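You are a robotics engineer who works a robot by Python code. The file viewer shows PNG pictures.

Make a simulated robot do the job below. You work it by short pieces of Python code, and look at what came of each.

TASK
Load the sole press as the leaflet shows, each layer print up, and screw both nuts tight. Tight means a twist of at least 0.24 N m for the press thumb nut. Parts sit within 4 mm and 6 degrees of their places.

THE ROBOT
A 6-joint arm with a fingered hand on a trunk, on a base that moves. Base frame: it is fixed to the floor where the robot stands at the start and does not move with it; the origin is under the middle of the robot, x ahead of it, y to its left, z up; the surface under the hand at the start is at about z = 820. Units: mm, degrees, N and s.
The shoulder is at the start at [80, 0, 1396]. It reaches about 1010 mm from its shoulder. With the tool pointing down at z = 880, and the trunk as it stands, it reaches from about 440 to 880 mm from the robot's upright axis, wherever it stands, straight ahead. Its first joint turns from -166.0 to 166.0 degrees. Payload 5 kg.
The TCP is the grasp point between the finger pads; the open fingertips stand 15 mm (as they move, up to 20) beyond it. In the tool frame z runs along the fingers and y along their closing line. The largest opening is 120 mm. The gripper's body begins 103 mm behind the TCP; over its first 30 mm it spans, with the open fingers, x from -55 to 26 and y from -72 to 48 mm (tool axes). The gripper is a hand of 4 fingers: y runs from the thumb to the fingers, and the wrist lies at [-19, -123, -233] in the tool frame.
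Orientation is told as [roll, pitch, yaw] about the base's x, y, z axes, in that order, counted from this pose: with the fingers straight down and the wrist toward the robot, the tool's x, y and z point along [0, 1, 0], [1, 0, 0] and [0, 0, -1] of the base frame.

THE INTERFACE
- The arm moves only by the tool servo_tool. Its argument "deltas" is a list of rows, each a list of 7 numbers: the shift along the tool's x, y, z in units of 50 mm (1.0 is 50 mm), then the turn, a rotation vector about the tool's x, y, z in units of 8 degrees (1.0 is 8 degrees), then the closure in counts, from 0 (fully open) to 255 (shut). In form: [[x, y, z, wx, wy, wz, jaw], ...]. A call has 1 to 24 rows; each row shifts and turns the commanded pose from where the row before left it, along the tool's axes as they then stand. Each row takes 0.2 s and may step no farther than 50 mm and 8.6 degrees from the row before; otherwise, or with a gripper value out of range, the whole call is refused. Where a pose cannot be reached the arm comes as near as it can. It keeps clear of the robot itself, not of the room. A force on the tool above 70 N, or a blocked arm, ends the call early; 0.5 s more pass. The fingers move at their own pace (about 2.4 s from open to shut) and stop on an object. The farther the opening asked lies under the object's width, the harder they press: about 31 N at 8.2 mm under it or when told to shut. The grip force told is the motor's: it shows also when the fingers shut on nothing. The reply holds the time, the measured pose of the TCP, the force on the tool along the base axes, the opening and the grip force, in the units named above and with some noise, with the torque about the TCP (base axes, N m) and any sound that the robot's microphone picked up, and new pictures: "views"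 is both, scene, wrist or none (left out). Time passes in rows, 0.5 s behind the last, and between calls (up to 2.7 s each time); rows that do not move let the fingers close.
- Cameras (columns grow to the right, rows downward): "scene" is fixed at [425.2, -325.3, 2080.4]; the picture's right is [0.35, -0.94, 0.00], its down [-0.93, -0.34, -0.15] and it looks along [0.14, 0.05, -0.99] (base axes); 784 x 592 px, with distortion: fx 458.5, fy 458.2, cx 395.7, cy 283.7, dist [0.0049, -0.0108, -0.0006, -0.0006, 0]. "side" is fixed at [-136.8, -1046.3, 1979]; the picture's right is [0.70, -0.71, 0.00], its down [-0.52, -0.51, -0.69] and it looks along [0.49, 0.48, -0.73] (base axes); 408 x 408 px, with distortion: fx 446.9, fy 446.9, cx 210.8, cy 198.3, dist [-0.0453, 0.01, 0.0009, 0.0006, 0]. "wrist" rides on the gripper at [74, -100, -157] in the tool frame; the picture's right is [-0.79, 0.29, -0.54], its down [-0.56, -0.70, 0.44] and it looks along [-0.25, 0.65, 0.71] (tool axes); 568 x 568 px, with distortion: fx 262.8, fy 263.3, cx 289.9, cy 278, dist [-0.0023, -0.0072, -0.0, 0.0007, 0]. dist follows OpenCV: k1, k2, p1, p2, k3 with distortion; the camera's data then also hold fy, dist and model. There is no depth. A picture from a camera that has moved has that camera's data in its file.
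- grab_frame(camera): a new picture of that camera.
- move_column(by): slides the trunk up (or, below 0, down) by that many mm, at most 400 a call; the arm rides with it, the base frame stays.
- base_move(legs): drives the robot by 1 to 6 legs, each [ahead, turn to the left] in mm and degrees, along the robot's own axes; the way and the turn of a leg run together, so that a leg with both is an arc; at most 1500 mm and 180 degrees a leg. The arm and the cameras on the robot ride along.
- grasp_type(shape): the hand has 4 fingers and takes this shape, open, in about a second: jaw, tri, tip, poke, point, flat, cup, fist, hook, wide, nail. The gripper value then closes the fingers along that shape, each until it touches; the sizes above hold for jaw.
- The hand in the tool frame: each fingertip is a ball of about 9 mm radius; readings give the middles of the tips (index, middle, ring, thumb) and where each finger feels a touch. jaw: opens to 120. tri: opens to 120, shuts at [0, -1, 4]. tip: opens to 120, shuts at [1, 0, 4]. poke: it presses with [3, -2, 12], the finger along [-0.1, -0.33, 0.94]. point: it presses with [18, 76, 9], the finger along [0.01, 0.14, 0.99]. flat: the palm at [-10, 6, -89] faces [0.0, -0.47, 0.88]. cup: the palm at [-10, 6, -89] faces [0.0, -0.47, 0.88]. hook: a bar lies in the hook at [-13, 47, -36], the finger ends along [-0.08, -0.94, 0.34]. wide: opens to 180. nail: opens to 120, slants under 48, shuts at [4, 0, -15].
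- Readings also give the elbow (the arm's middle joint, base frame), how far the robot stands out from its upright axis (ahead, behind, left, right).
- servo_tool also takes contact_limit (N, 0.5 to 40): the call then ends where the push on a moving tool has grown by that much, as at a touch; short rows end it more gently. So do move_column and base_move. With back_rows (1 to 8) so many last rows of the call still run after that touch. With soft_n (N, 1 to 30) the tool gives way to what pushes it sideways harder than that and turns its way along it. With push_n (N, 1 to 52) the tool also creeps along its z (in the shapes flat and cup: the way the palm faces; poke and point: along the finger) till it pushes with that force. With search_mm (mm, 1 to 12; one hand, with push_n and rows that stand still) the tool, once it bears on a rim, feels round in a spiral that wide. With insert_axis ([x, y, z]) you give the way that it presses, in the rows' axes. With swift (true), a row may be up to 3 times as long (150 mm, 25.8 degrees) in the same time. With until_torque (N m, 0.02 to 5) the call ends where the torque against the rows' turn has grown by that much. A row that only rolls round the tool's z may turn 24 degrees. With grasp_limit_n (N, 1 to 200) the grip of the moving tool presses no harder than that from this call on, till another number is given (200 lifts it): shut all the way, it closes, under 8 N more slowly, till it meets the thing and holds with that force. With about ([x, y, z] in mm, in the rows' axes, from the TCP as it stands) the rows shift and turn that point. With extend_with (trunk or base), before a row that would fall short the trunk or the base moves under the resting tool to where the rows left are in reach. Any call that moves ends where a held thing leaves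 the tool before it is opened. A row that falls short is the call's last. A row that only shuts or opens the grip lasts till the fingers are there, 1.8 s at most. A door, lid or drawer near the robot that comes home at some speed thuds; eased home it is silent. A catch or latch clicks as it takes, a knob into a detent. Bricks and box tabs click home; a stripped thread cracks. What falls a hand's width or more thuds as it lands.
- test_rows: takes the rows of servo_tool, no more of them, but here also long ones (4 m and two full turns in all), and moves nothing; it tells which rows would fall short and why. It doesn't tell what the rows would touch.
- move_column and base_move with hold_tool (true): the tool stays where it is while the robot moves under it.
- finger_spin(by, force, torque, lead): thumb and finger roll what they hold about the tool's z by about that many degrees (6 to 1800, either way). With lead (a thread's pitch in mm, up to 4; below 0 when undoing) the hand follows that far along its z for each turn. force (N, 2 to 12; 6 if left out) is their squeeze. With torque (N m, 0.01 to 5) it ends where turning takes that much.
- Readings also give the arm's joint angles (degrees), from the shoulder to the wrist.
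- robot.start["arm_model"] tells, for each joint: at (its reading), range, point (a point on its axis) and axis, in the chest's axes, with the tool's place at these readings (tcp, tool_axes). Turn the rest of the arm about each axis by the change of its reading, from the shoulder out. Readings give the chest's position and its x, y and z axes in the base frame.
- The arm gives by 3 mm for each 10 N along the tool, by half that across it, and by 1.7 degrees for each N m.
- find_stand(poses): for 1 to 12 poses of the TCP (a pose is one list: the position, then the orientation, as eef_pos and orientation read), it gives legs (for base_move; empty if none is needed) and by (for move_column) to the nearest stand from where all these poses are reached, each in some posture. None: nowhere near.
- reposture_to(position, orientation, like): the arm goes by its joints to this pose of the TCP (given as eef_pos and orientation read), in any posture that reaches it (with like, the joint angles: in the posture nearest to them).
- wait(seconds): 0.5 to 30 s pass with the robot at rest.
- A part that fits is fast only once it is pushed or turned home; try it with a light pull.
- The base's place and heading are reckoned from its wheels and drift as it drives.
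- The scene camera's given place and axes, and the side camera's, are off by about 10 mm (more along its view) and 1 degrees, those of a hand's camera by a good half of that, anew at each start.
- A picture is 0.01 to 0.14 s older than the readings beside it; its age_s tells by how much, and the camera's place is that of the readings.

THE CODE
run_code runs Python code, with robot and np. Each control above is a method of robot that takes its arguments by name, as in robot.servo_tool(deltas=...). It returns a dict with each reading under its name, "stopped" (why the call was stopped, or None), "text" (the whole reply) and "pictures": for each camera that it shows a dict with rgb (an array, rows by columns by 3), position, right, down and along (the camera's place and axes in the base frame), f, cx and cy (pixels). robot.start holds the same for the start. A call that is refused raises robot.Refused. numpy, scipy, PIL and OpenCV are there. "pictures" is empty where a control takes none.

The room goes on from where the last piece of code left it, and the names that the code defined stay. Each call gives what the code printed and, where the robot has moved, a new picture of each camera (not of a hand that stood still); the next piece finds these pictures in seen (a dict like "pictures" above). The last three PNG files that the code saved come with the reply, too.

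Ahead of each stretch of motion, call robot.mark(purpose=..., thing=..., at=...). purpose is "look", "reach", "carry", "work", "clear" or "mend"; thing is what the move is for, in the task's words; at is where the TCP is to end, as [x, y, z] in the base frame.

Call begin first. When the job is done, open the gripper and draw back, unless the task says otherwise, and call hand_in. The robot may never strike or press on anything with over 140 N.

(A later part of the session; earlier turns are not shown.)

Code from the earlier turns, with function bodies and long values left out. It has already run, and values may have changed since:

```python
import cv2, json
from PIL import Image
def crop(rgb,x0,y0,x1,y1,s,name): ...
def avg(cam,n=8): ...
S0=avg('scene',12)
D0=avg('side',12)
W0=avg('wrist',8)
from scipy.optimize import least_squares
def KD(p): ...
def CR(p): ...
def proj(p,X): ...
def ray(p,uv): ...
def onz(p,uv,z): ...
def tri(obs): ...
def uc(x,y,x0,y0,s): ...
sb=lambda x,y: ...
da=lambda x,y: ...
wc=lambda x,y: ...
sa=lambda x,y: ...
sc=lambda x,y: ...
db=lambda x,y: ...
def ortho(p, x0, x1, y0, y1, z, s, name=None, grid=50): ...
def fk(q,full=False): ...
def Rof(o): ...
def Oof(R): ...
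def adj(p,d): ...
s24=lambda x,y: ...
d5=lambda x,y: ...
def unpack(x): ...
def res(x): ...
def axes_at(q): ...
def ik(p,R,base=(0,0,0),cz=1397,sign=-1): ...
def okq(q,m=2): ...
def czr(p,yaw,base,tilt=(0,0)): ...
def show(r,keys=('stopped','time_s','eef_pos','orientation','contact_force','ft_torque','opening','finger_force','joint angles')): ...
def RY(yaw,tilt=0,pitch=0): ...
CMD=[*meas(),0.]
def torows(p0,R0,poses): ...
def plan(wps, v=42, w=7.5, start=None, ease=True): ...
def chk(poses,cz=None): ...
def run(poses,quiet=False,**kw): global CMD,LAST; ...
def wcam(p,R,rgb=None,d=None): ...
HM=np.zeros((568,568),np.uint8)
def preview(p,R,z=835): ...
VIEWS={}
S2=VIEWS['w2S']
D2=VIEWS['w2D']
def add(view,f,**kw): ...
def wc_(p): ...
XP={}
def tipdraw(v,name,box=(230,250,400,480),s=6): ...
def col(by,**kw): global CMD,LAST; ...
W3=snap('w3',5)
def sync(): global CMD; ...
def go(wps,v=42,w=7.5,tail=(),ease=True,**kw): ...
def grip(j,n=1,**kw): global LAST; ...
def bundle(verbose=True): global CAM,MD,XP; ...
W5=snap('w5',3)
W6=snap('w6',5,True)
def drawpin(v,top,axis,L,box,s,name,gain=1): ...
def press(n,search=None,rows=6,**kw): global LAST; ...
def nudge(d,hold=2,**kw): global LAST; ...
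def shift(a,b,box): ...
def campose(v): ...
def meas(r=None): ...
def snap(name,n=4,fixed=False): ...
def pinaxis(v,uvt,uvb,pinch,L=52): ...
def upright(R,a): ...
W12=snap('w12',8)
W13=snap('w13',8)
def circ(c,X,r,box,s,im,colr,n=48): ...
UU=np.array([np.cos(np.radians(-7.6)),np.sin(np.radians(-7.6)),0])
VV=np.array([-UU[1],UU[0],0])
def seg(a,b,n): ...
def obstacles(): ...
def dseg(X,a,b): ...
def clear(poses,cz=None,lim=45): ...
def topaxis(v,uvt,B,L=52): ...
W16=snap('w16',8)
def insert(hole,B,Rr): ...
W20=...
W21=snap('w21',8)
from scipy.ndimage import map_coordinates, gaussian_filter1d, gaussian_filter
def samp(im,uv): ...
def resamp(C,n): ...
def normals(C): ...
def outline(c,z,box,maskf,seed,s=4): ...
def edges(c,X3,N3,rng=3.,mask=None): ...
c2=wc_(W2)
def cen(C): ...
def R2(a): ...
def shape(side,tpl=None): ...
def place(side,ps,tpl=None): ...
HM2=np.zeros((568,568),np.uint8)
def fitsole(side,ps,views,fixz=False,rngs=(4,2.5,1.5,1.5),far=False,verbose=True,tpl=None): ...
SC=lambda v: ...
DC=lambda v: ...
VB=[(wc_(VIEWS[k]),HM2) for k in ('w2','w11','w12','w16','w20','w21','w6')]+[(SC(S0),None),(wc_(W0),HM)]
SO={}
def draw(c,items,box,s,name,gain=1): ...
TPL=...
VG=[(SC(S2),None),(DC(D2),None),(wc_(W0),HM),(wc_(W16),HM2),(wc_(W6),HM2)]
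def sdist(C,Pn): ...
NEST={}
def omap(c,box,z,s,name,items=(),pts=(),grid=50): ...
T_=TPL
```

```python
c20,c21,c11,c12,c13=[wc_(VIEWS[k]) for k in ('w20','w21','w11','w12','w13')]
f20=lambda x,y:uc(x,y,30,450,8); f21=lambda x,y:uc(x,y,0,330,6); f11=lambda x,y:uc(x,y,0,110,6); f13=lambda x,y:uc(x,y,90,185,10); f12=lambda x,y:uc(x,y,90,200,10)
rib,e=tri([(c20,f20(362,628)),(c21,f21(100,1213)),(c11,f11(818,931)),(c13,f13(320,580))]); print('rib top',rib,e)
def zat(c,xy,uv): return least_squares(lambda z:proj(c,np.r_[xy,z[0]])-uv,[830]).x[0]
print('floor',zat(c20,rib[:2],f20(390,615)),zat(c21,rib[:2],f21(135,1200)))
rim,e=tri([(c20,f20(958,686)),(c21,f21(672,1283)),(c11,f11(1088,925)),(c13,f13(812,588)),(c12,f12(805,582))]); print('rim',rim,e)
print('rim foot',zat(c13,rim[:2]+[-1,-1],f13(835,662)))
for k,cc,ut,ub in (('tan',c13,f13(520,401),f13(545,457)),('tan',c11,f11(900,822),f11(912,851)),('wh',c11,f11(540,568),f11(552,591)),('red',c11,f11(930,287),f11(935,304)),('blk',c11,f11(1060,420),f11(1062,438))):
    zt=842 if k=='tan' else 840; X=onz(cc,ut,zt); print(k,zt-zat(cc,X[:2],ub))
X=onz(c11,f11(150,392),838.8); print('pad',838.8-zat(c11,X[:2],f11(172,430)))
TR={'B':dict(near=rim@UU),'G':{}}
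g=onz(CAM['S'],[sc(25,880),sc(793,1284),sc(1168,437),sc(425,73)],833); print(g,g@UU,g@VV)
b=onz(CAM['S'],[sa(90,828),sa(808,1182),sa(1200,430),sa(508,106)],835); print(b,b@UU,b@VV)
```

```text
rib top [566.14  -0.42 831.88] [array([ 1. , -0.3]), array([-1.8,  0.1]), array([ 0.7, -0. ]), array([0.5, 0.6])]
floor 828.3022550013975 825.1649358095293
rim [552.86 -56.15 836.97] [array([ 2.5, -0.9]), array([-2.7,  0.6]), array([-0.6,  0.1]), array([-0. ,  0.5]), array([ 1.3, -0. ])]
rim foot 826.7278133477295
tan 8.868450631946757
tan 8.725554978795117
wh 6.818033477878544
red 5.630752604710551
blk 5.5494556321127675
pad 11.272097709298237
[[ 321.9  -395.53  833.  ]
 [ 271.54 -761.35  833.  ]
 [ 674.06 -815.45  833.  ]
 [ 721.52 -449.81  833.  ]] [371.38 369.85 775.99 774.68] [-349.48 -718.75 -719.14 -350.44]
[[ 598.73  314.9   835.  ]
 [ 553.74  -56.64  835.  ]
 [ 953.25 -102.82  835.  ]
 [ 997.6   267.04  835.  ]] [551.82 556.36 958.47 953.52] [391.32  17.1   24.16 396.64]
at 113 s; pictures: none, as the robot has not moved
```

```python
p,R=meas(); robot.mark(purpose='clear',thing='pin',at=list(map(float,p+[0,0,45])))
r=grip(200)
def sole2w(k,xy,ps=None):
    side,q=SO[k]; q=q if ps is None else ps; v=np.array(xy,float)*([1,1] if side=='R' else [1,-1]); return v@R2(q[2]).T+q[:2]
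print(sole2w('blkR',[-105,1]),sole2w('blkR',[-38,6]))
sync(); p0=CMD[0].copy()
robot.mark(purpose='reach',thing='black layer 38 R',at=[800.,-45.,842.])
PW=plan([(p0+[0,0,40],R,200),([730,-105,945],RY(-12,8),200),([765,-70,925],RY(-8),200)]); chk(PW); clear(PW)
r=run(PW)
r=robot.grasp_type(shape='tri'); LAST=r; CMD[2]=0; print(r['text'])
W22=snap('w22',6,True); draw(wc_(W22),[place(*SO[k])[0] for k in ('blkR','whR','redL','tanL')],(0,130,400,568),3,'a.png')
```

```text
stopped=None | time_s=114.5 | eef_pos=[643.3, -175.4, 874.0] | orientation=[29.9, -0.3, -27.7] | contact_force=[0.3, 0.0, -0.6] | ft_torque=[0.04, 0.0, 0.02] | opening=28.4 | finger_force=0.1 | joint angles=[30.8, 13.9, 0.0, 102.8, 26.0, -77.8, 10.6] | cz 1334.8
  tips [[0.5, 22.1, 5.0], [-10.0, -4.9, -56.9], [-32.7, -7.8, -65.3], [0.4, -23.1, 2.7]] {}
[797.83 -45.69] [801.95  21.37]
7 rows; q min [  8.  15.   0.  88.  -0. -89.   1.] max [ 31.  33.   0. 107.  26. -81.  12.]
clearance {}
stopped=None | time_s=116.3 | eef_pos=[765.2, -70.1, 926.0] | orientation=[0.1, 0.4, -8.3] | contact_force=[0.0, -0.5, -0.3] | ft_torque=[-0.03, -0.01, 0.03] | opening=28.4 | finger_force=0.0 | joint angles=[7.3, 33.4, 0.0, 88.3, -0.5, -85.0, 0.8] | cz 1332.2
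  err [-0.71  0.56  2.06] [ 0.09  0.29 -0.11]
time_s: 117.2
eef_pos: [765.1, -70.2, 926.0]
orientation: [0.2, 0.1, -8.1]
contact_force: [0.7, 0.3, -0.8]
ft_torque: [-0.01, -0.01, 0.0]
opening: 109.0
finger_force: 0.2
shape: tri
fingertips: [[10.9, 68.0, 4.4], [-12.9, 60.3, 4.6], [-32.7, -7.8, -65.3], [0.1, -69.2, 2.6]]
joint angles: [7.4, 33.3, 0.0, 88.5, -0.3, -84.8, 0.8]
elbow: [330.5, -35.4, 1013.6]
trunk travel left (down, up): [-612.0, 228.0]
robot x, y, heading: [0.6, 0.3, 0.2]
stands out: [854.0, 296.0, 338.0, 338.0]
chest position: [0.3, 0.9, 1332.2]
chest axes: [[1.0, 0.0, -0.0001], [0.0, 1.0, 0.0], [0.0001, 0.0, 1.0]]
at 121 s; pictures: scene, wrist, side, a.png
```

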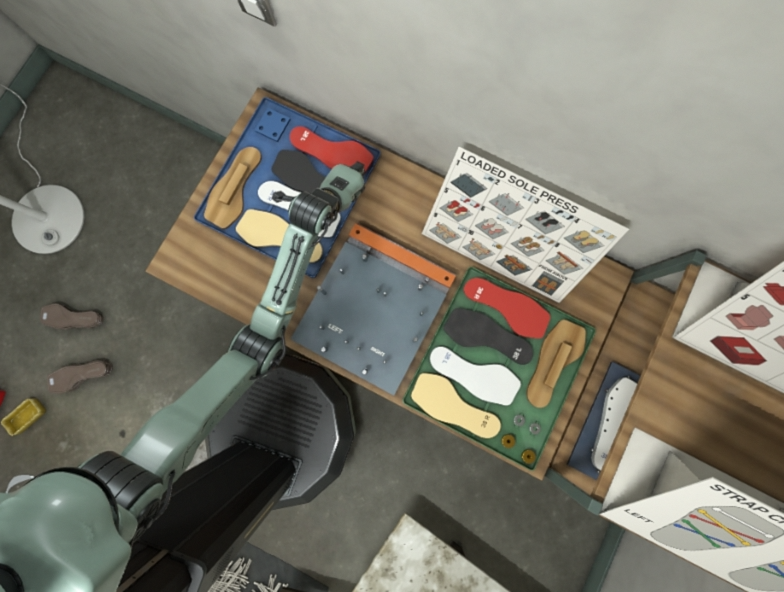

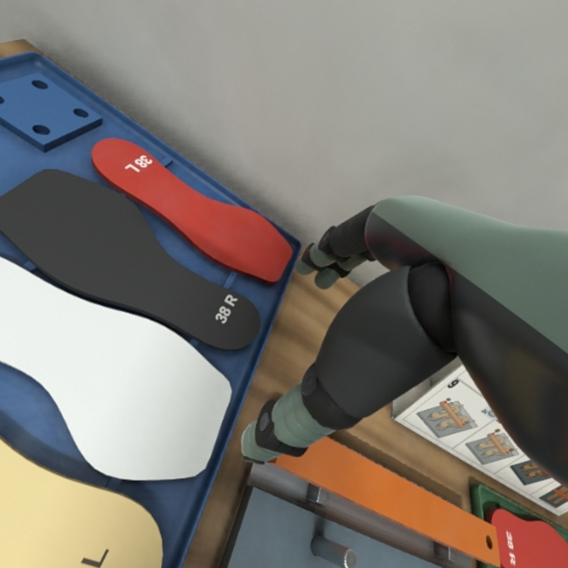

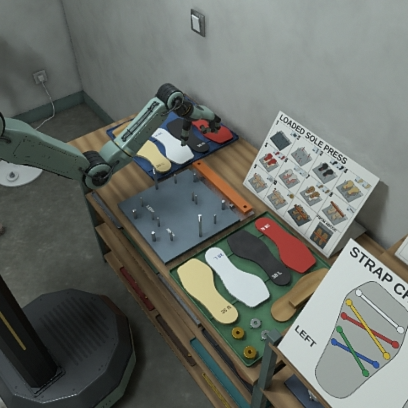

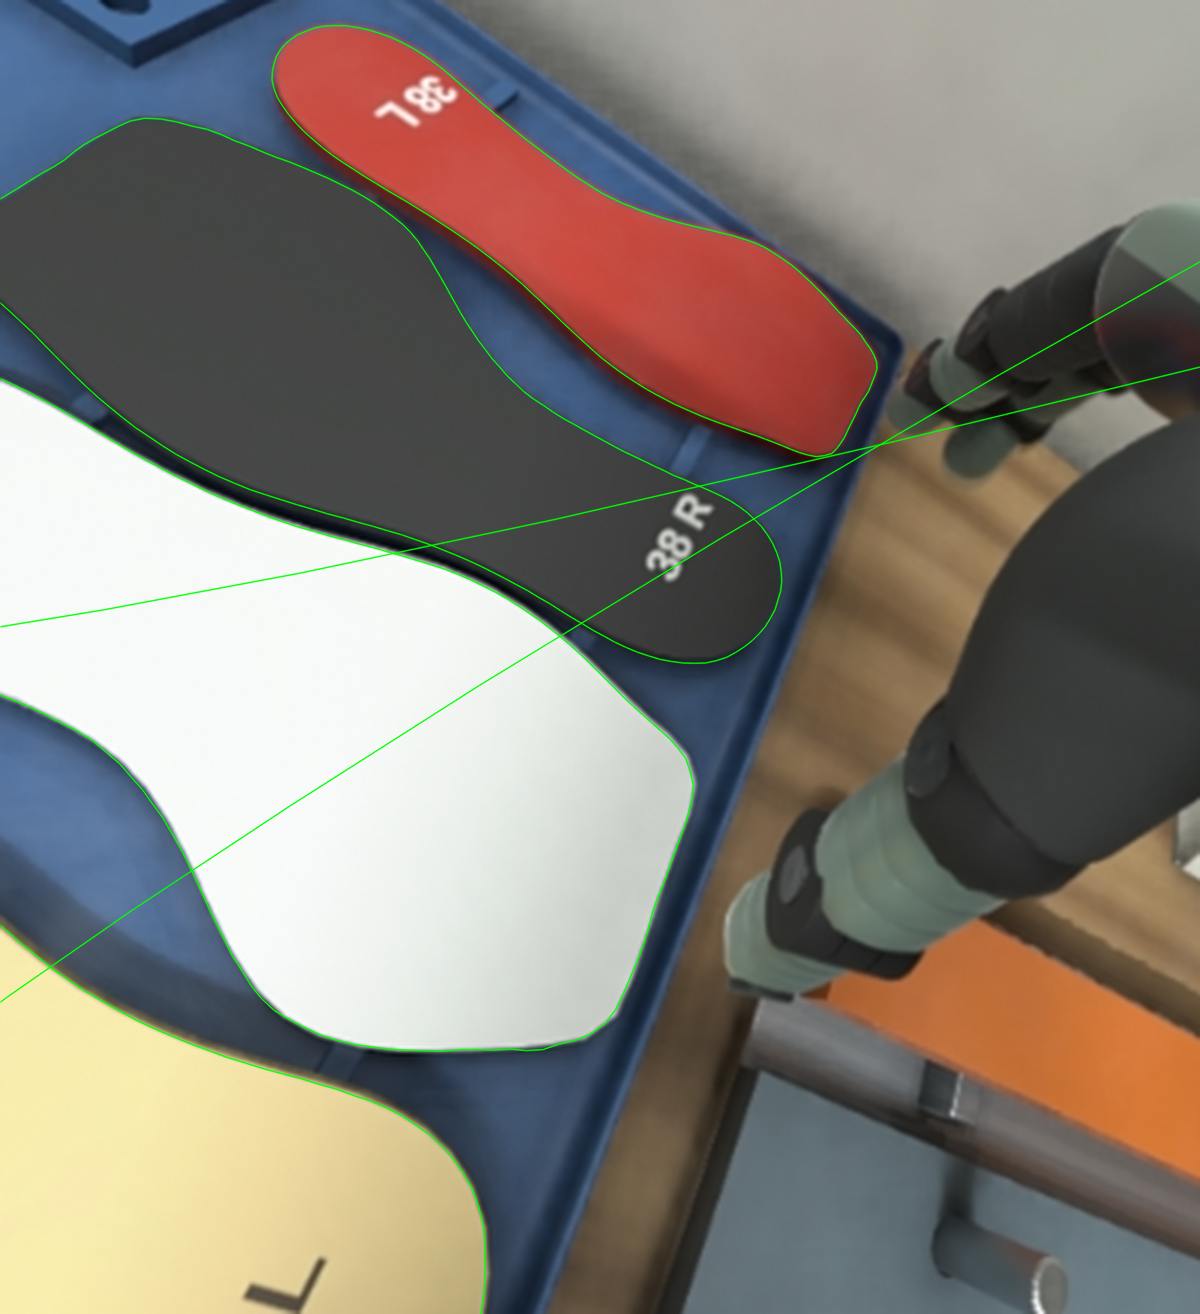

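```python
c22=wc_(W22)
for k in ('blkR','whR','redL'):
    print(k,end=' '); SO[k]=(SO[k][0],fitsole(*SO[k],[(c22,HM),(c2,HM2),(c20,HM2),(SC(S0),None)],fixz=True,rngs=(2,1.5),far=(k=='blkR')))
f22=lambda x,y:uc(x,y,0,130,3)
print('ribs',onz(c22,[f22(700,432),f22(682,468),f22(585,635),f22(340,1060),f22(88,405),f22(505,93)],833.5))
print('rim',onz(c22,[f22(860,450),f22(700,850),f22(550,1220),f22(700,185),f22(470,30)],836.5))
G=np.stack(np.meshgrid(np.arange(740,775,.5),np.arange(-66,-35,1.)),-1).reshape(-1,2)
d=np.minimum(sdist(place(*SO['blkR'])[0],G),sdist(place(*SO['whR'])[0],G))
for y in range(-66,-35,3):
    m=G[:,1]==y; i=np.argmax(d[m]); print(G[m][i],d[m][i].round(1),end=' | ')
```

```text
blkR [813.83  58.11  82.38 839.94] n [92, 77, 69, 81] med 0.38
whR [723.86  43.44 -97.65 839.79] n [114, 160, 116, 160] med 0.36
redL [907.76  21.51 -96.12 840.17] n [160, 141, 160, 160] med 0.23
ribs [[854.76 -29.43 833.5 ]
 [836.85 -28.18 833.5 ]
 [767.12 -19.59 833.5 ]
 [658.61  -6.21 833.5 ]
 [775.47 120.35 833.5 ]
 [961.77  96.03 833.5 ]]
rim [[881.61 -94.82 836.5 ]
 [719.49 -74.01 836.5 ]
 [637.9  -63.   836.5 ]
 [973.54  12.22 836.5 ]
 [980.36 120.1  836.5 ]]
[758. -66.] 16.2 | [758. -63.] 14.9 | [758. -60.] 13.7 | [758. -57.] 12.6 | [758. -54.] 11.6 | [758. -51.] 10.6 | [758.5 -48. ] 9.7 | [758.5 -45. ] 8.9 | [759. -42.] 8.3 | [759.5 -39. ] 7.6 | [760. -36.] 6.8 |
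at 121 s; pictures: none, as the robot has not moved
```

```python
RPu=RY(-8,0,-12); TH=np.array([0.3,-46.8,2.8]); spot=np.array([758.,-54.,838.5])
robot.mark(purpose='reach',thing='white layer 38 R (to make room beside the black one)',at=list(map(float,spot-RPu@TH)))
sync(); CMD[2]=96; PW=plan([(spot+[-3,-2,40]-RPu@TH,RPu,96),(spot+[0,0,17]-RPu@TH,RPu,96)],v=16,w=4); chk(PW)
r=run(PW); print(r['fingertips'])
W23=snap('w23',4); print(W23['eef']+W23['tips']@W23['R'].T); tipdraw(W23,'a.png',(180,240,380,500),5)
```

```text
6 rows; q min [  6.  28.   0.  83.  -2. -82.   1.] max [  7.  33.   0.  88.  -0. -61.   2.]
stopped=None | time_s=122.5 | eef_pos=[803.3, -58.7, 866.7] | orientation=[-0.2, -12.1, -8.1] | contact_force=[0.0, 0.3, -0.1] | ft_torque=[0.03, 0.02, -0.01] | opening=74.4 | finger_force=0.1 | joint angles=[5.6, 27.5, 0.0, 82.2, -2.2, -60.6, 2.7] | cz 1332.2
  err [-1.31  0.78 -1.25] [-0.27 -0.01 -0.15]
[[10.7, 46.8, 4.4], [-11.5, 45.5, 5.1], [-32.7, -8.7, -64.9], [-0.1, -48.4, 2.7]]
[[849.14 -55.81 872.14]
 [844.88 -77.63 871.29]
 [774.98 -88.77 928.52]
 [755.09 -53.34 853.97]]
at 122 s; pictures: scene, wrist, side, a.png
```

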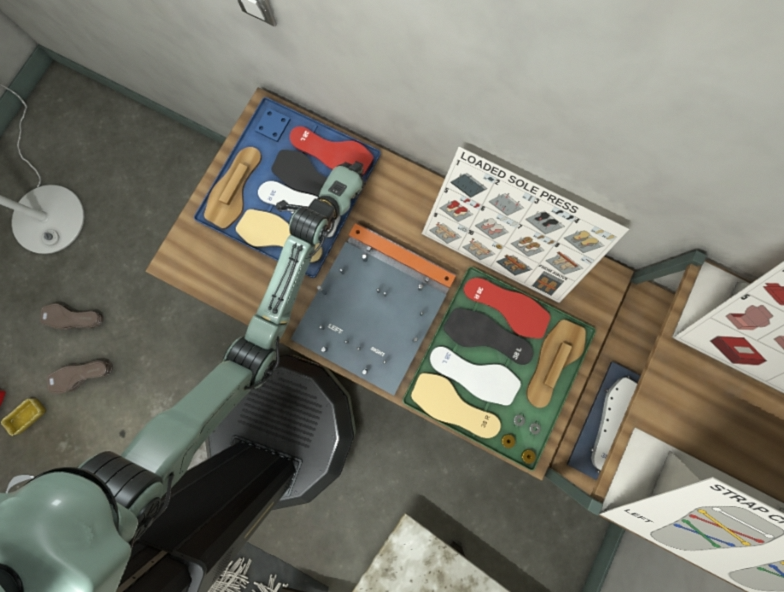

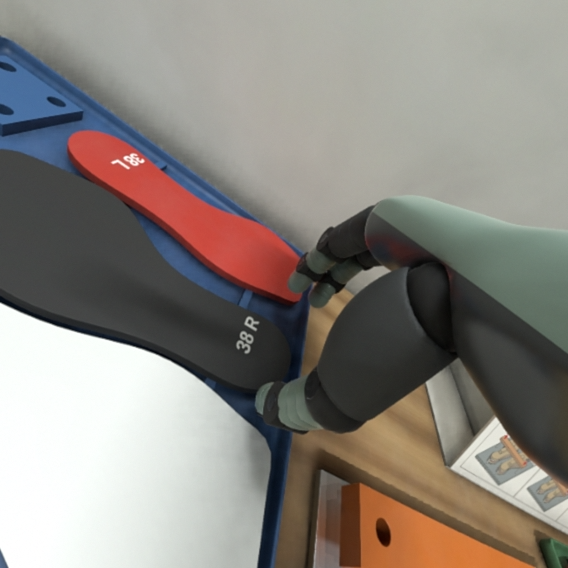

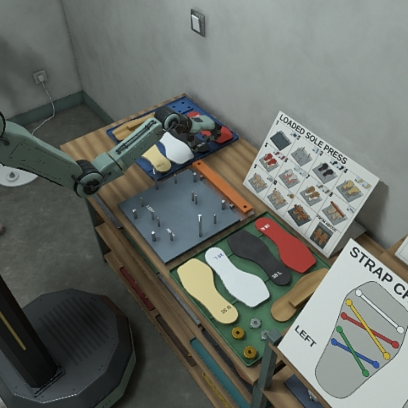

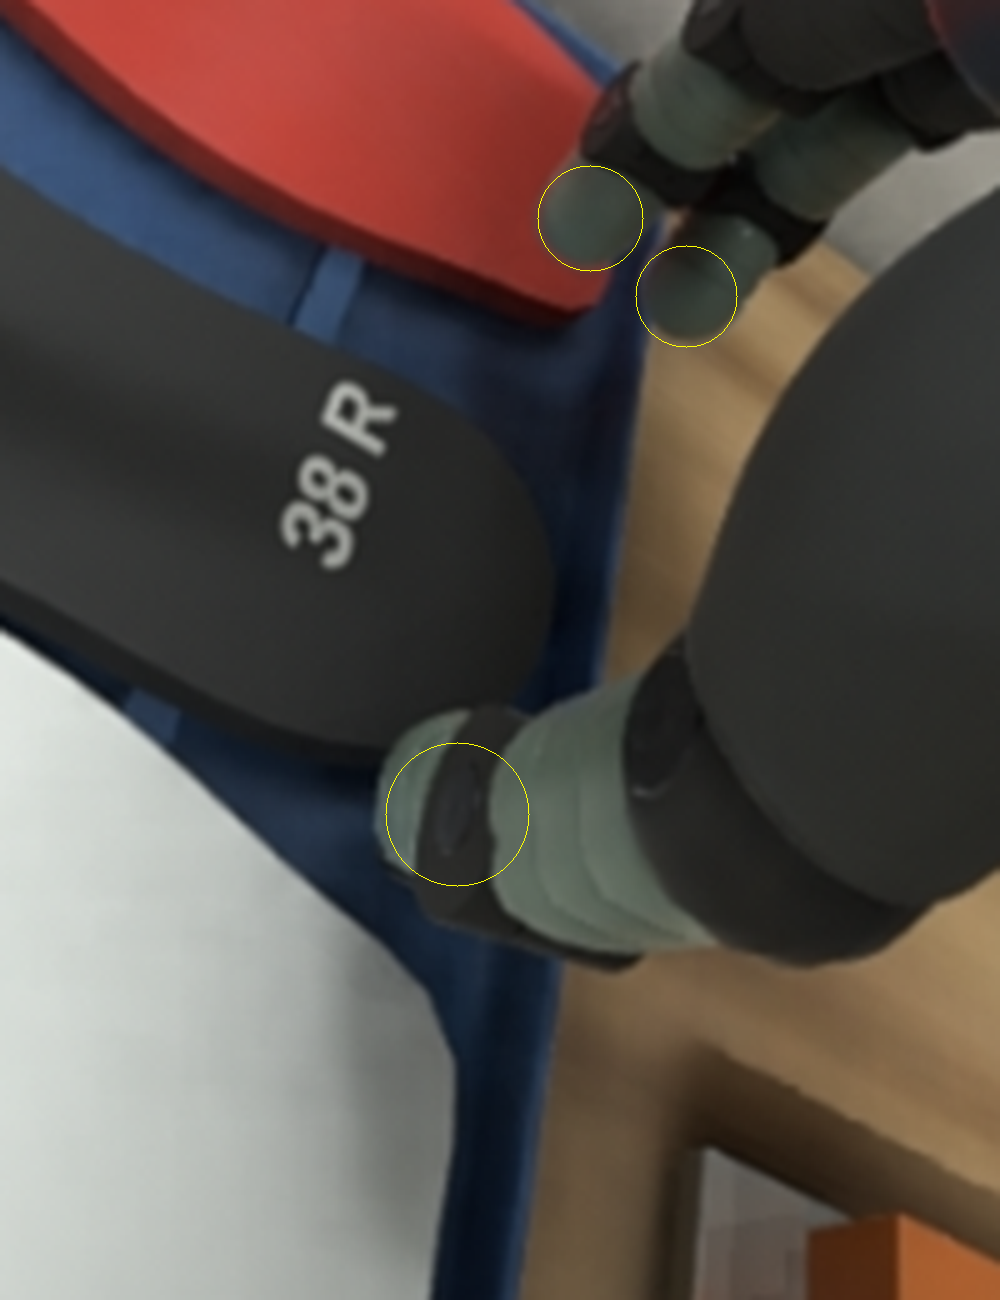

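```python
TH=np.array([0.1,-47.6,2.8]); g=spot-RPu@TH
r=go([(g+[0,0,8],RPu,96),(g,RPu,96)],v=5,ease=False,contact_limit=4)
p,R=meas(); print('thumb',p+R@TH,r['touch'] if 'touch' in r else None)
if not r['stopped']:
    g2=g+np.array([-.995,.1,0])*30
    robot.mark(purpose='work',thing='white layer 38 R (to make room beside the black one)',at=list(map(float,g2)))
    r=go([(g2,RPu,96)],v=5,ease=False,contact_limit=9); print(r.get('touch'))
W24=snap('w24',4,True)
```

```text
stopped=None | time_s=123.6 | eef_pos=[804.2, -59.7, 850.6] | orientation=[0.4, -11.8, -7.7] | contact_force=[-0.3, -0.1, 0.4] | ft_torque=[-0.04, 0.02, 0.0] | opening=74.5 | finger_force=0.0 | joint angles=[6.0, 27.5, 0.0, 79.7, -1.1, -58.4, 1.9] | cz 1332.2
  err [ 0.81  0.12 -0.71] [0.35 0.09 0.34]
thumb [758.76 -54.07 837.9 ] None
stopped=None | time_s=125.4 | eef_pos=[774.1, -59.4, 851.0] | orientation=[-0.1, -12.1, -8.2] | contact_force=[1.4, -0.2, 0.6] | ft_torque=[0.01, 0.01, 0.01] | opening=74.9 | finger_force=0.0 | joint angles=[5.8, 23.0, 0.0, 87.1, -2.1, -61.0, 2.4] | cz 1332.2
  err [-0.34 -1.92  1.68] [-0.16 -0.09 -0.12]
[None, None, None, [4.4, -57.1, 0.1]]
at 125 s; pictures: scene, wrist, side
```

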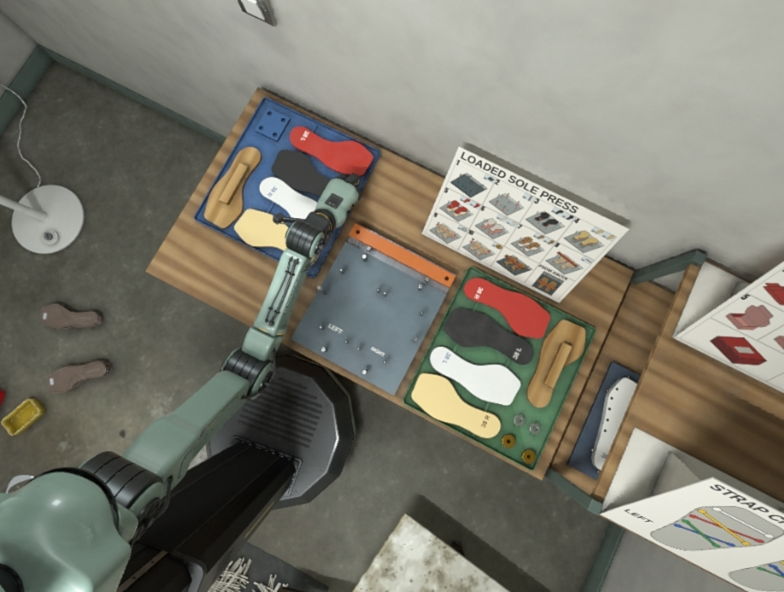

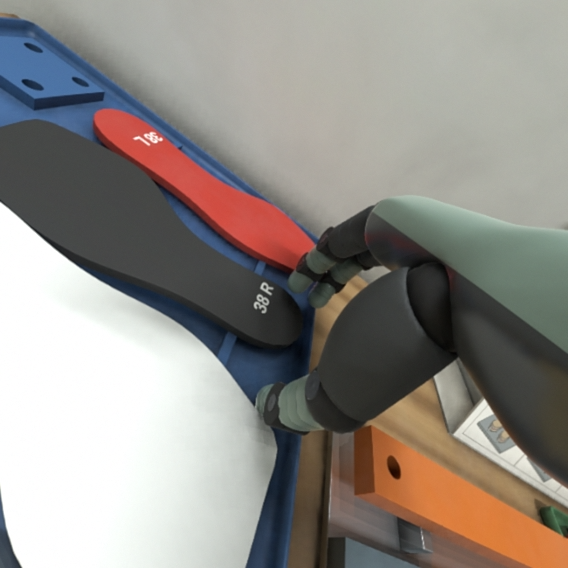

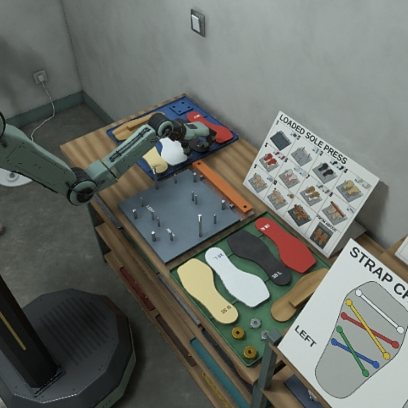

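```python
c24=wc_(W24); S24=SC(VIEWS['w24S'])
HM3=np.zeros((568,568),np.uint8); cv2.fillPoly(HM3,[np.array([[568,224],[410,190],[365,203],[300,245],[283,290],[310,315],[312,368],[250,385],[255,425],[300,440],[360,436],[455,360],[490,425],[568,495]])],1)
ps=SO['whR'][1]+[-13,2,-8,0]
SO['whR']=('R',fitsole('R',ps,[(c24,HM3),(S24,None)],fixz=True,rngs=(10,7,4,2,1.5)))
SO['blkR']=('R',fitsole(*SO['blkR'],[(c24,HM3),(S24,None),(wc_(W23),HM3)],fixz=True,rngs=(2,1.5),far=True))
SO['tanL']=('L',fitsole('L',SO['tanL'][1]+[-4,0,-4,0],[(S24,None),(DC(VIEWS['w24D']),None)],fixz=True,rngs=(4,3,2,1.5)))
omap(c24,(620,960,-100,150),840,4,'a.png',[place(*SO[k])[0] for k in ('blkR','whR','redL','tanL')])
def gaps(k,others,ss):
    side,ps=SO[k]; X,N=place(side,ps); Tt=TPL
    for s in ss:
        o=[]
        for sg in (1,-1):
            m=np.where(Tt[:,1]*sg>0)[0]; i=m[np.argmin(abs(Tt[m,0]-s))]; t=np.arange(0,25,.25); Q=X[i,:2]+t[:,None]*N[i,:2]
            d=np.min([sdist(place(*SO[j])[0],Q) for j in others],0); o.append(round(2*np.max(np.minimum(t,d)),1))
        print(s,o,end=' | ')
    print('(straight side, arch side)')
gaps('blkR',['whR','redL'],range(-70,0,8))
```

```text
[ 714.38   49.01 -109.37  839.79] n [65, 142] med 0.28
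[812.14  58.43  81.85 839.94] n [76, 74, 54] med 0.34
[622.94  86.02  79.78 841.78] n [155, 138] med 0.28
-70 [np.float64(21.5), np.float64(29.2)] | -62 [np.float64(20.0), np.float64(29.4)] | -54 [np.float64(18.7), np.float64(29.5)] | -46 [np.float64(17.8), np.float64(30.0)] | -38 [np.float64(17.0), np.float64(30.8)] | -30 [np.float64(16.2), np.float64(31.5)] | -22 [np.float64(14.5), np.float64(32.0)] | -14 [np.float64(13.1), np.float64(31.5)] | -6 [np.float64(11.5), np.float64(30.5)] | (straight side, arch side)
at 125 s; pictures: a.png
```

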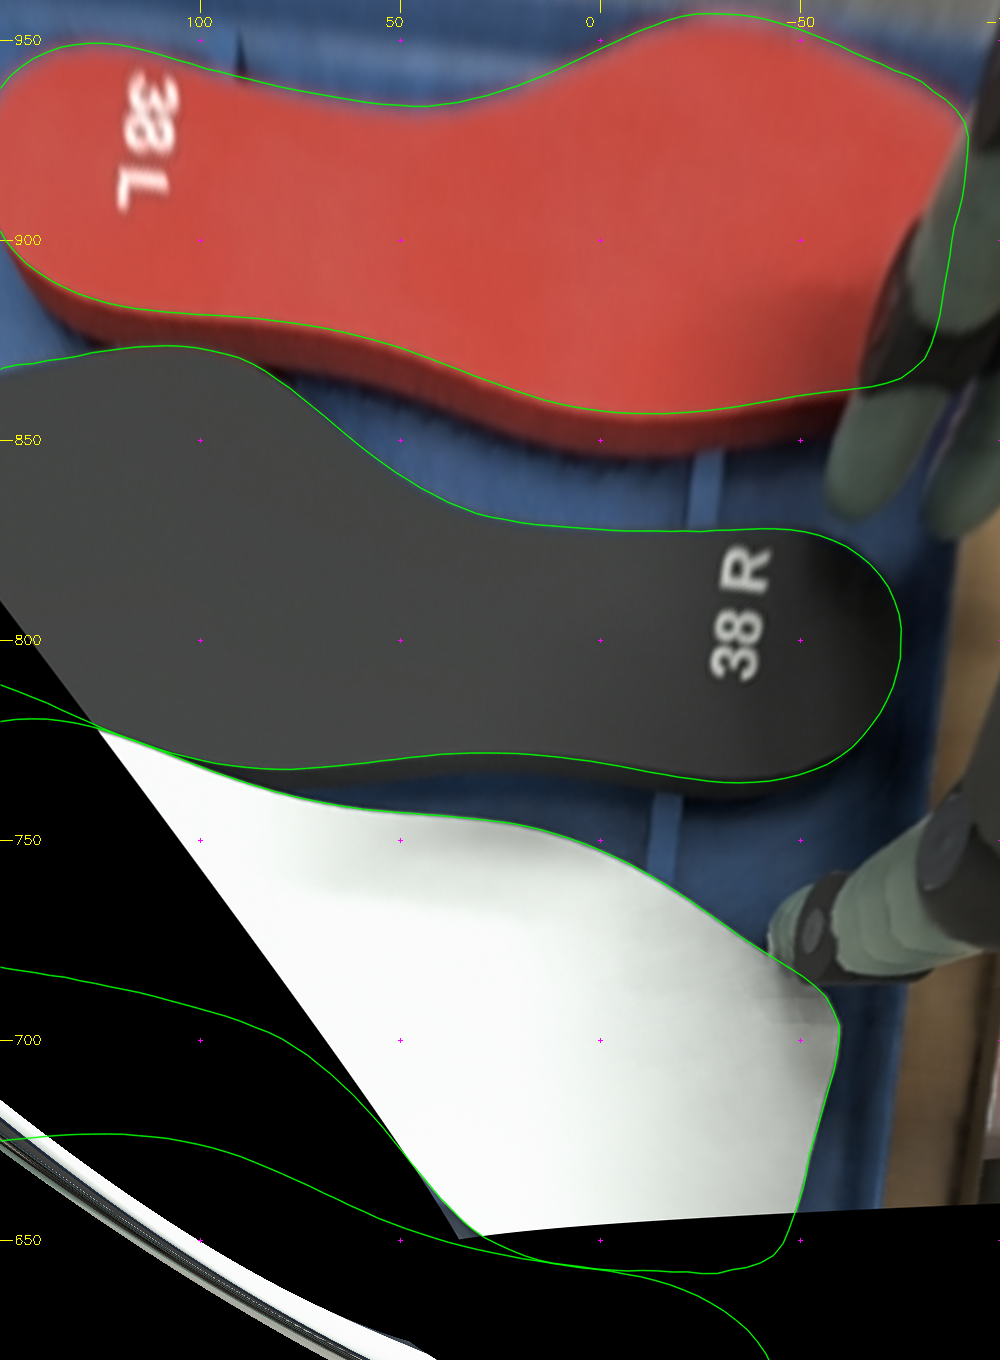

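```python
p,R=meas()
r=go([(p+np.array([-1,0.1,-.1])*8.5,RPu,96)],v=4.5,ease=False,contact_limit=7)
def gpose(k,s,dy=0,yawoff=0,flip=False):
    # TCP over the waist at sole-x = s; closing line across the sole
    side,ps=SO[k]; ys=[a[1]+(b[1]-a[1])*(s-a[0])/(b[0]-a[0]) for a,b in zip(TPL,np.roll(TPL,-1,0)) if (a[0]-s)*(b[0]-s)<0]
    xy=sole2w(k,[s,(min(ys)+max(ys))/2]); yaw=(ps[2]+90+90)%180-90+yawoff
    return xy+dy*np.array([np.cos(np.radians(yaw)),np.sin(np.radians(yaw))]),yaw,max(ys)-min(ys)
xy,yaw,w=gpose('blkR',-46); print(xy,yaw,w); Rg=RY(yaw)
robot.mark(purpose='reach',thing='black layer 38 R',at=[*map(float,xy),841.5])
p,R=meas(); sync(); J=112
PW=plan([(p+[4,0,14],RPu,J),(np.r_[xy,866]+[-6,-12,2],RY(yaw,0,-3),J),(np.r_[xy,862],Rg,J)],v=24,w=5); chk(PW)
r=run(PW); print(r['fingertips'])
W25=snap('w25',5,True); c25=wc_(W25)
SO['whR']=('R',fitsole('R',SO['whR'][1]+[-4,0,-2.5,0],[(c25,HM3),(SC(VIEWS['w25S']),None)],fixz=True,rngs=(6,4,2,1.5)))
SO['blkR']=('R',fitsole(*SO['blkR'],[(c25,HM3),(SC(VIEWS['w25S']),None)],fixz=True,rngs=(3,2,1.5),far=True))
gaps('blkR',['whR','redL'],range(-62,-20,8))
TW=W25['eef']+W25['tips']@W25['R'].T; print(TW)
omap(c25,(680,920,-80,150),840,5,'a.png',[place(*SO[k])[0] for k in ('blkR','whR','redL')],[(t,9) for t in TW[[0,1,3]]])
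```

```text
stopped=None | time_s=126.2 | eef_pos=[766.6, -57.7, 850.3] | orientation=[-0.1, -12.1, -8.2] | contact_force=[1.0, -0.8, 2.4] | ft_torque=[-0.03, 0.07, 0.01] | opening=74.9 | finger_force=0.1 | joint angles=[5.8, 21.9, 0.0, 88.8, -2.1, -61.6, 2.4] | cz 1332.3
  err [ 0.95  0.94 -1.45] [-0.16  0.   -0.08]
[799.98  13.7 ] -8.1452874042904 57.49011201149645
6 rows; q min [ -1.  22.   0.  75.  -6. -73.   2.] max [  6.  34.   0.  90.  -2. -63.   9.]
stopped=None | time_s=127.8 | eef_pos=[799.3, 13.1, 864.0] | orientation=[0.0, 0.2, -8.2] | contact_force=[-0.7, 0.6, 0.2] | ft_torque=[0.0, -0.02, -0.02] | opening=66.2 | finger_force=0.0 | joint angles=[-1.1, 34.5, 0.0, 75.0, -5.8, -73.1, 9.1] | cz 1332.2
  err [-0.83 -1.27  3.05] [-0.12  0.18  0.01]
[[10.1, 42.9, 4.9], [-11.9, 41.8, 4.5], [-32.7, -8.7, -64.9], [0.1, -43.6, 4.5]]
[ 711.66   51.01 -111.88  839.79] n [93, 143] med 0.25
[813.19  58.11  82.31 839.94] n [66, 68] med 0.22
-62 [np.float64(26.1), np.float64(27.8)] | -54 [np.float64(24.5), np.float64(28.0)] | -46 [np.float64(23.3), np.float64(28.5)] | -38 [np.float64(22.1), np.float64(29.5)] | -30 [np.float64(21.0), np.float64(30.0)] | -22 [np.float64(19.0), np.float64(30.7)] | (straight side, arch side)
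[[843.03  16.35 860.01]
 [838.83  -5.28 860.46]
 [786.11 -18.58 930.06]
 [755.99  18.69 860.67]]
at 128 s; pictures: scene, wrist, side, a.png
```

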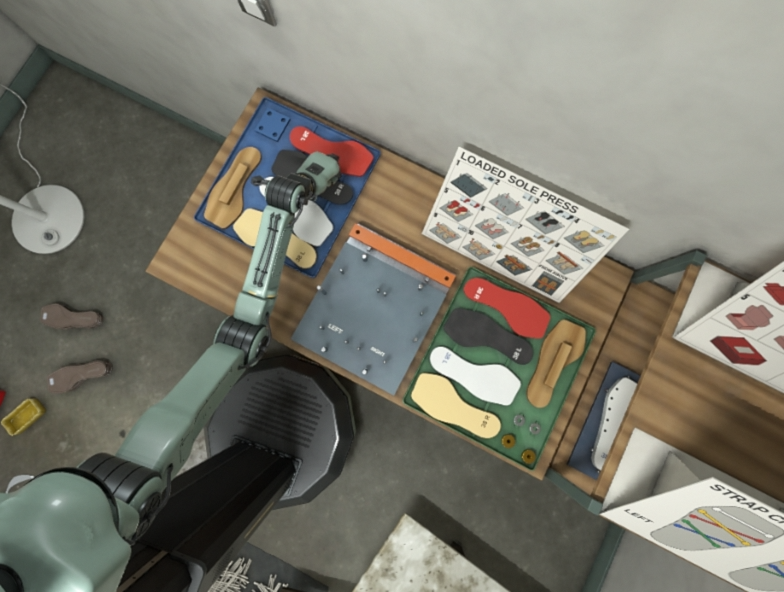

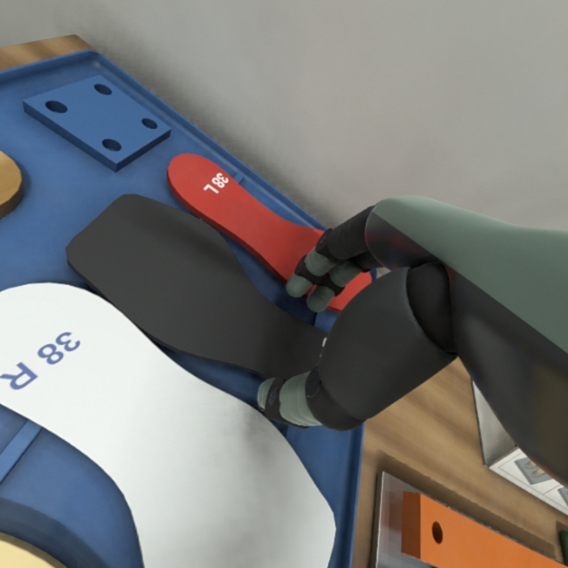

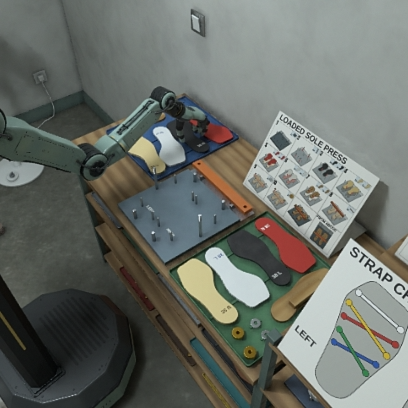

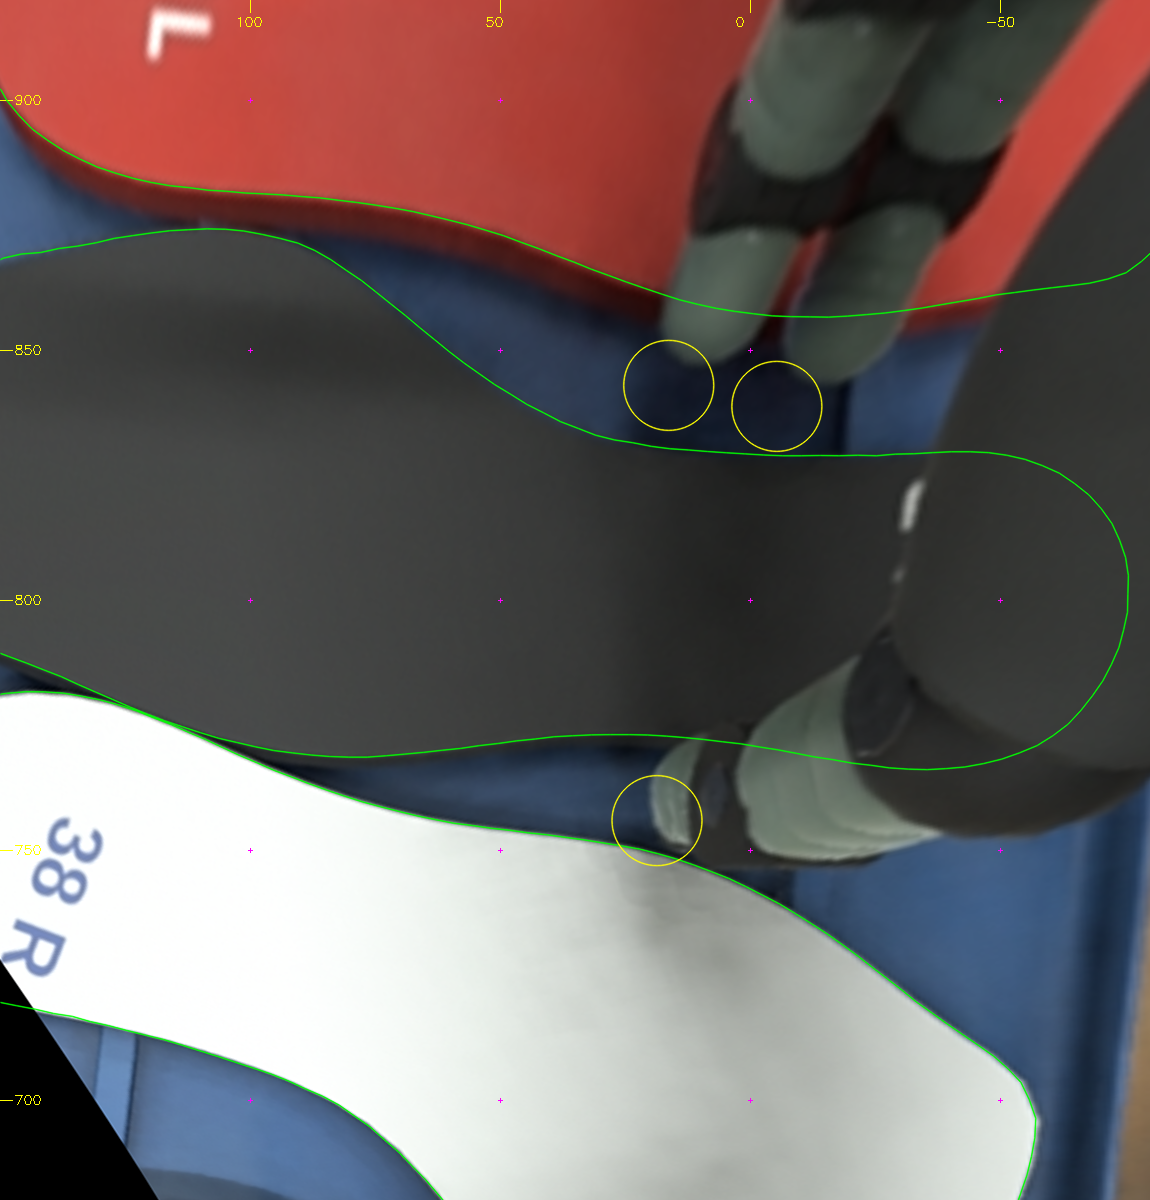

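```python
g=np.r_[W25['eef'][:2]+[5.2,1.8],842.2]
r=go([(g+[0,0,12],Rg,J),(g,Rg,J)],v=5,ease=False,contact_limit=4)
p,R=meas(); print(p+np.array(r['fingertips'])@R.T,r.get('touch'))
if not r['stopped']:
    sync(); r=run([(p-UU*1.5,R,255),(p-UU*3.2,R,255)]+[(p-UU*3.2,R,255)]*3,grasp_limit_n=18); print(r['fingertips'],r.get('touch'))
W26=snap('w26',4); tipdraw(W26,'a.png',(180,240,380,500),5)
```

```text
stopped=stopped in row 5: the force on the tool changed by as much as was asked; the commanded pose now lies on the row's line, as far along as the tool got | time_s=129.6 | eef_pos=[806.6, 16.0, 843.3] | orientation=[0.0, -0.4, -8.2] | contact_force=[-0.3, -1.6, 1.0] | ft_torque=[-0.02, 0.0, -0.05] | opening=66.7 | finger_force=0.1 | joint angles=[-1.2, 34.5, 0.0, 71.3, -5.9, -68.9, 9.8] | cz 1333.0
  err [1.69 0.62 1.81] [ 0.17 -0.46  0.02]
[[849.97  18.8  839.48]
 [846.74  -2.46 839.39]
 [792.28 -16.49 908.71]
 [762.47  21.48 840.48]] [None, [-10.6, 53.5, 6.1], None, None]
at 130 s; pictures: scene, wrist, side, a.png
```

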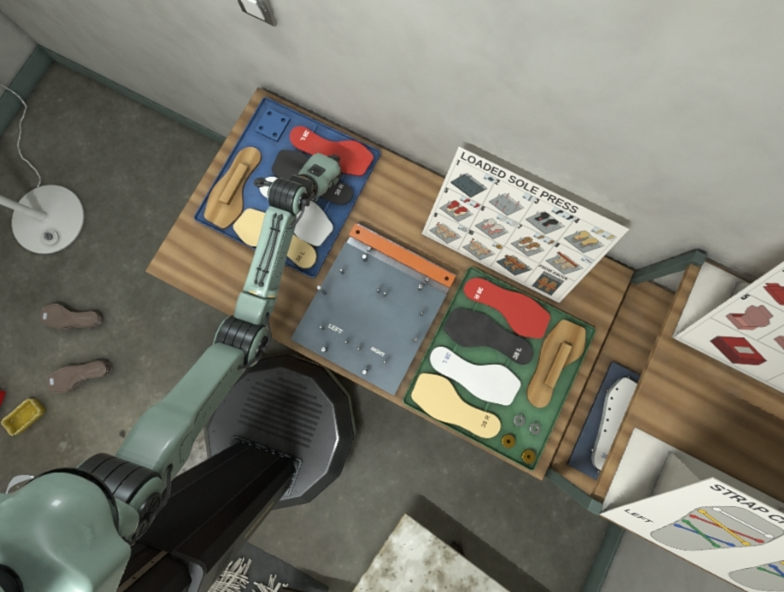

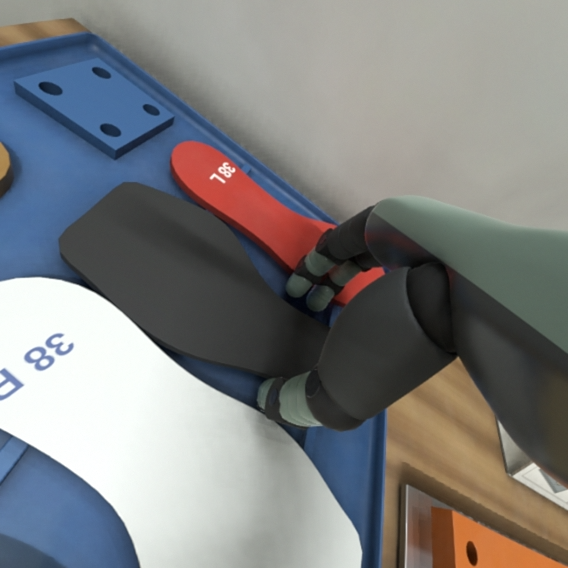

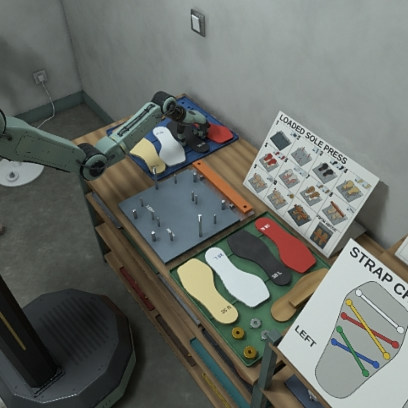

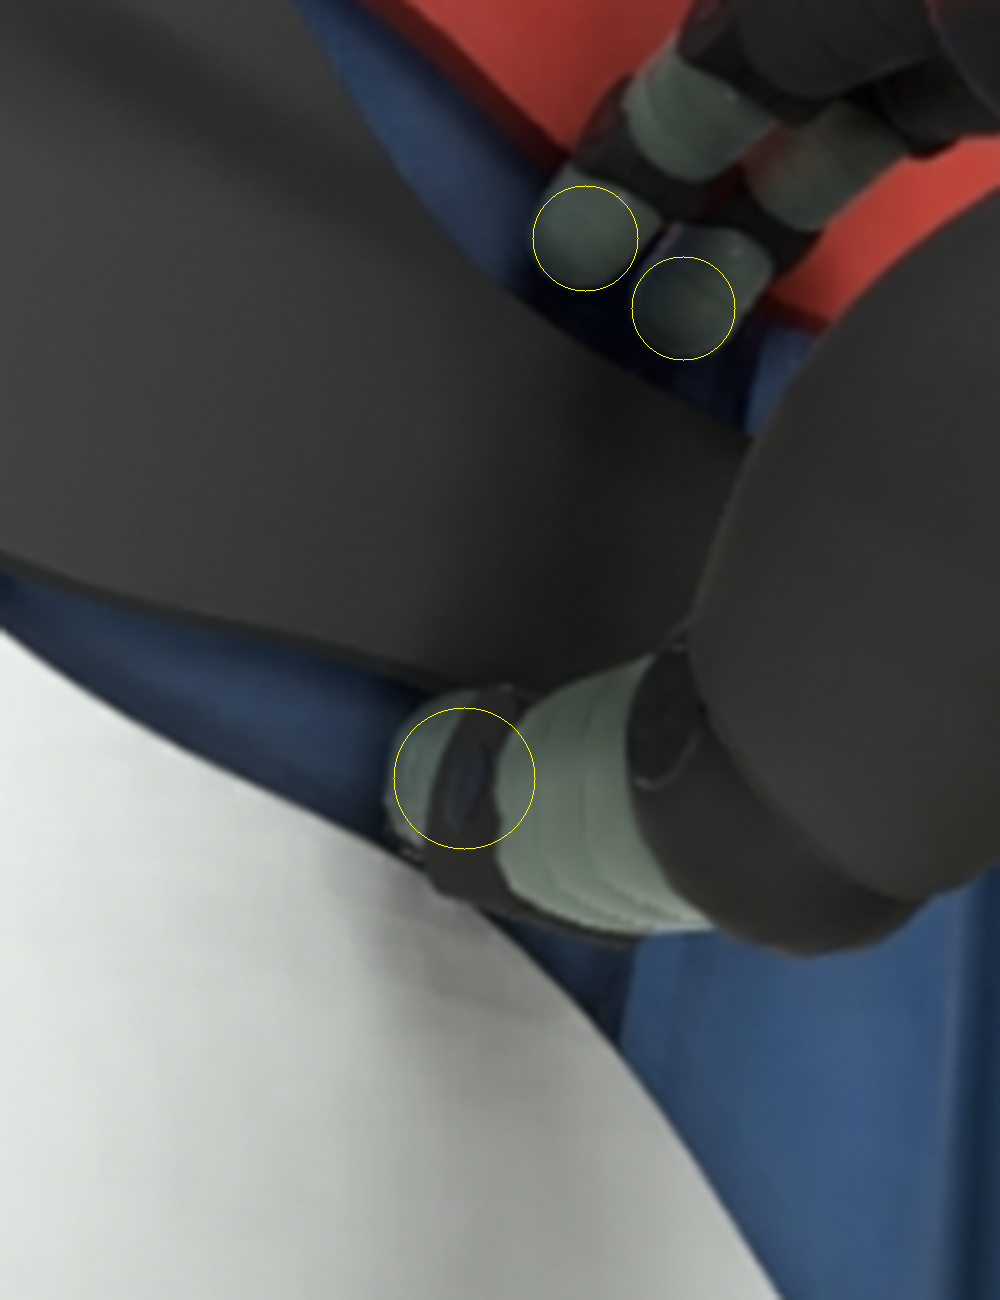

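```python
sync(); p,R=meas(); J2=119
r=run([(p-UU*2.8-[0,0,.5],Rg,J2),(p-UU*3-[0,0,2.8],Rg,J2)],contact_limit=4)
p,R=meas(); print(p+np.array(r['fingertips'])@R.T,r.get('touch'))
if not r['stopped']:
    sync(); r=run([(p-UU*1.5,R,255)]*5,grasp_limit_n=18); print(r['fingertips'],r.get('touch'))
W26=snap('w26',4); print(W26['eef']+W26['tips']@W26['R'].T); tipdraw(W26,'a.png',(180,240,380,500),5)
```

```text
stopped=None | time_s=130.7 | eef_pos=[802.8, 15.7, 840.2] | orientation=[0.1, 0.0, -8.2] | contact_force=[2.2, -0.2, 0.3] | ft_torque=[0.0, 0.02, 0.0] | opening=62.8 | finger_force=0.0 | joint angles=[-1.3, 34.2, 0.0, 71.5, -6.1, -69.3, 9.8] | cz 1332.6
  err [ 0.62  0.12 -2.04] [ 0.01 -0.02 -0.  ]
[[845.86  19.94 834.09]
 [842.68  -1.63 833.68]
 [791.76 -15.57 905.46]
 [762.06  21.63 836.55]] [None, None, None, [1.3, -52.9, 1.6]]
stopped=None | time_s=132.2 | eef_pos=[801.7, 16.0, 838.8] | orientation=[0.1, -0.1, -8.2] | contact_force=[1.1, 0.4, -0.2] | ft_torque=[0.0, -0.01, -0.07] | opening=51.6 | finger_force=17.7 | joint angles=[-1.4, 34.0, 0.0, 71.9, -6.2, -69.4, 9.9] | cz 1332.6
  err [-0.6   0.98  0.54] [-0.07 -0.09 -0.08]
[[10.7, 35.6, 5.3], [-11.5, 36.2, 5.0], [-33.6, -7.5, -73.7], [-0.2, -36.0, 3.4]] [[11.8, 28.5, 5.6], [-11.9, 30.4, 5.3], None, [0.0, -29.0, 2.9]]
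[[838.38  22.04 834.48]
 [835.8   -0.02 834.8 ]
 [789.23 -15.56 913.42]
 [765.96  21.5  836.24]]
at 132 s; pictures: scene, wrist, side, a.png
```

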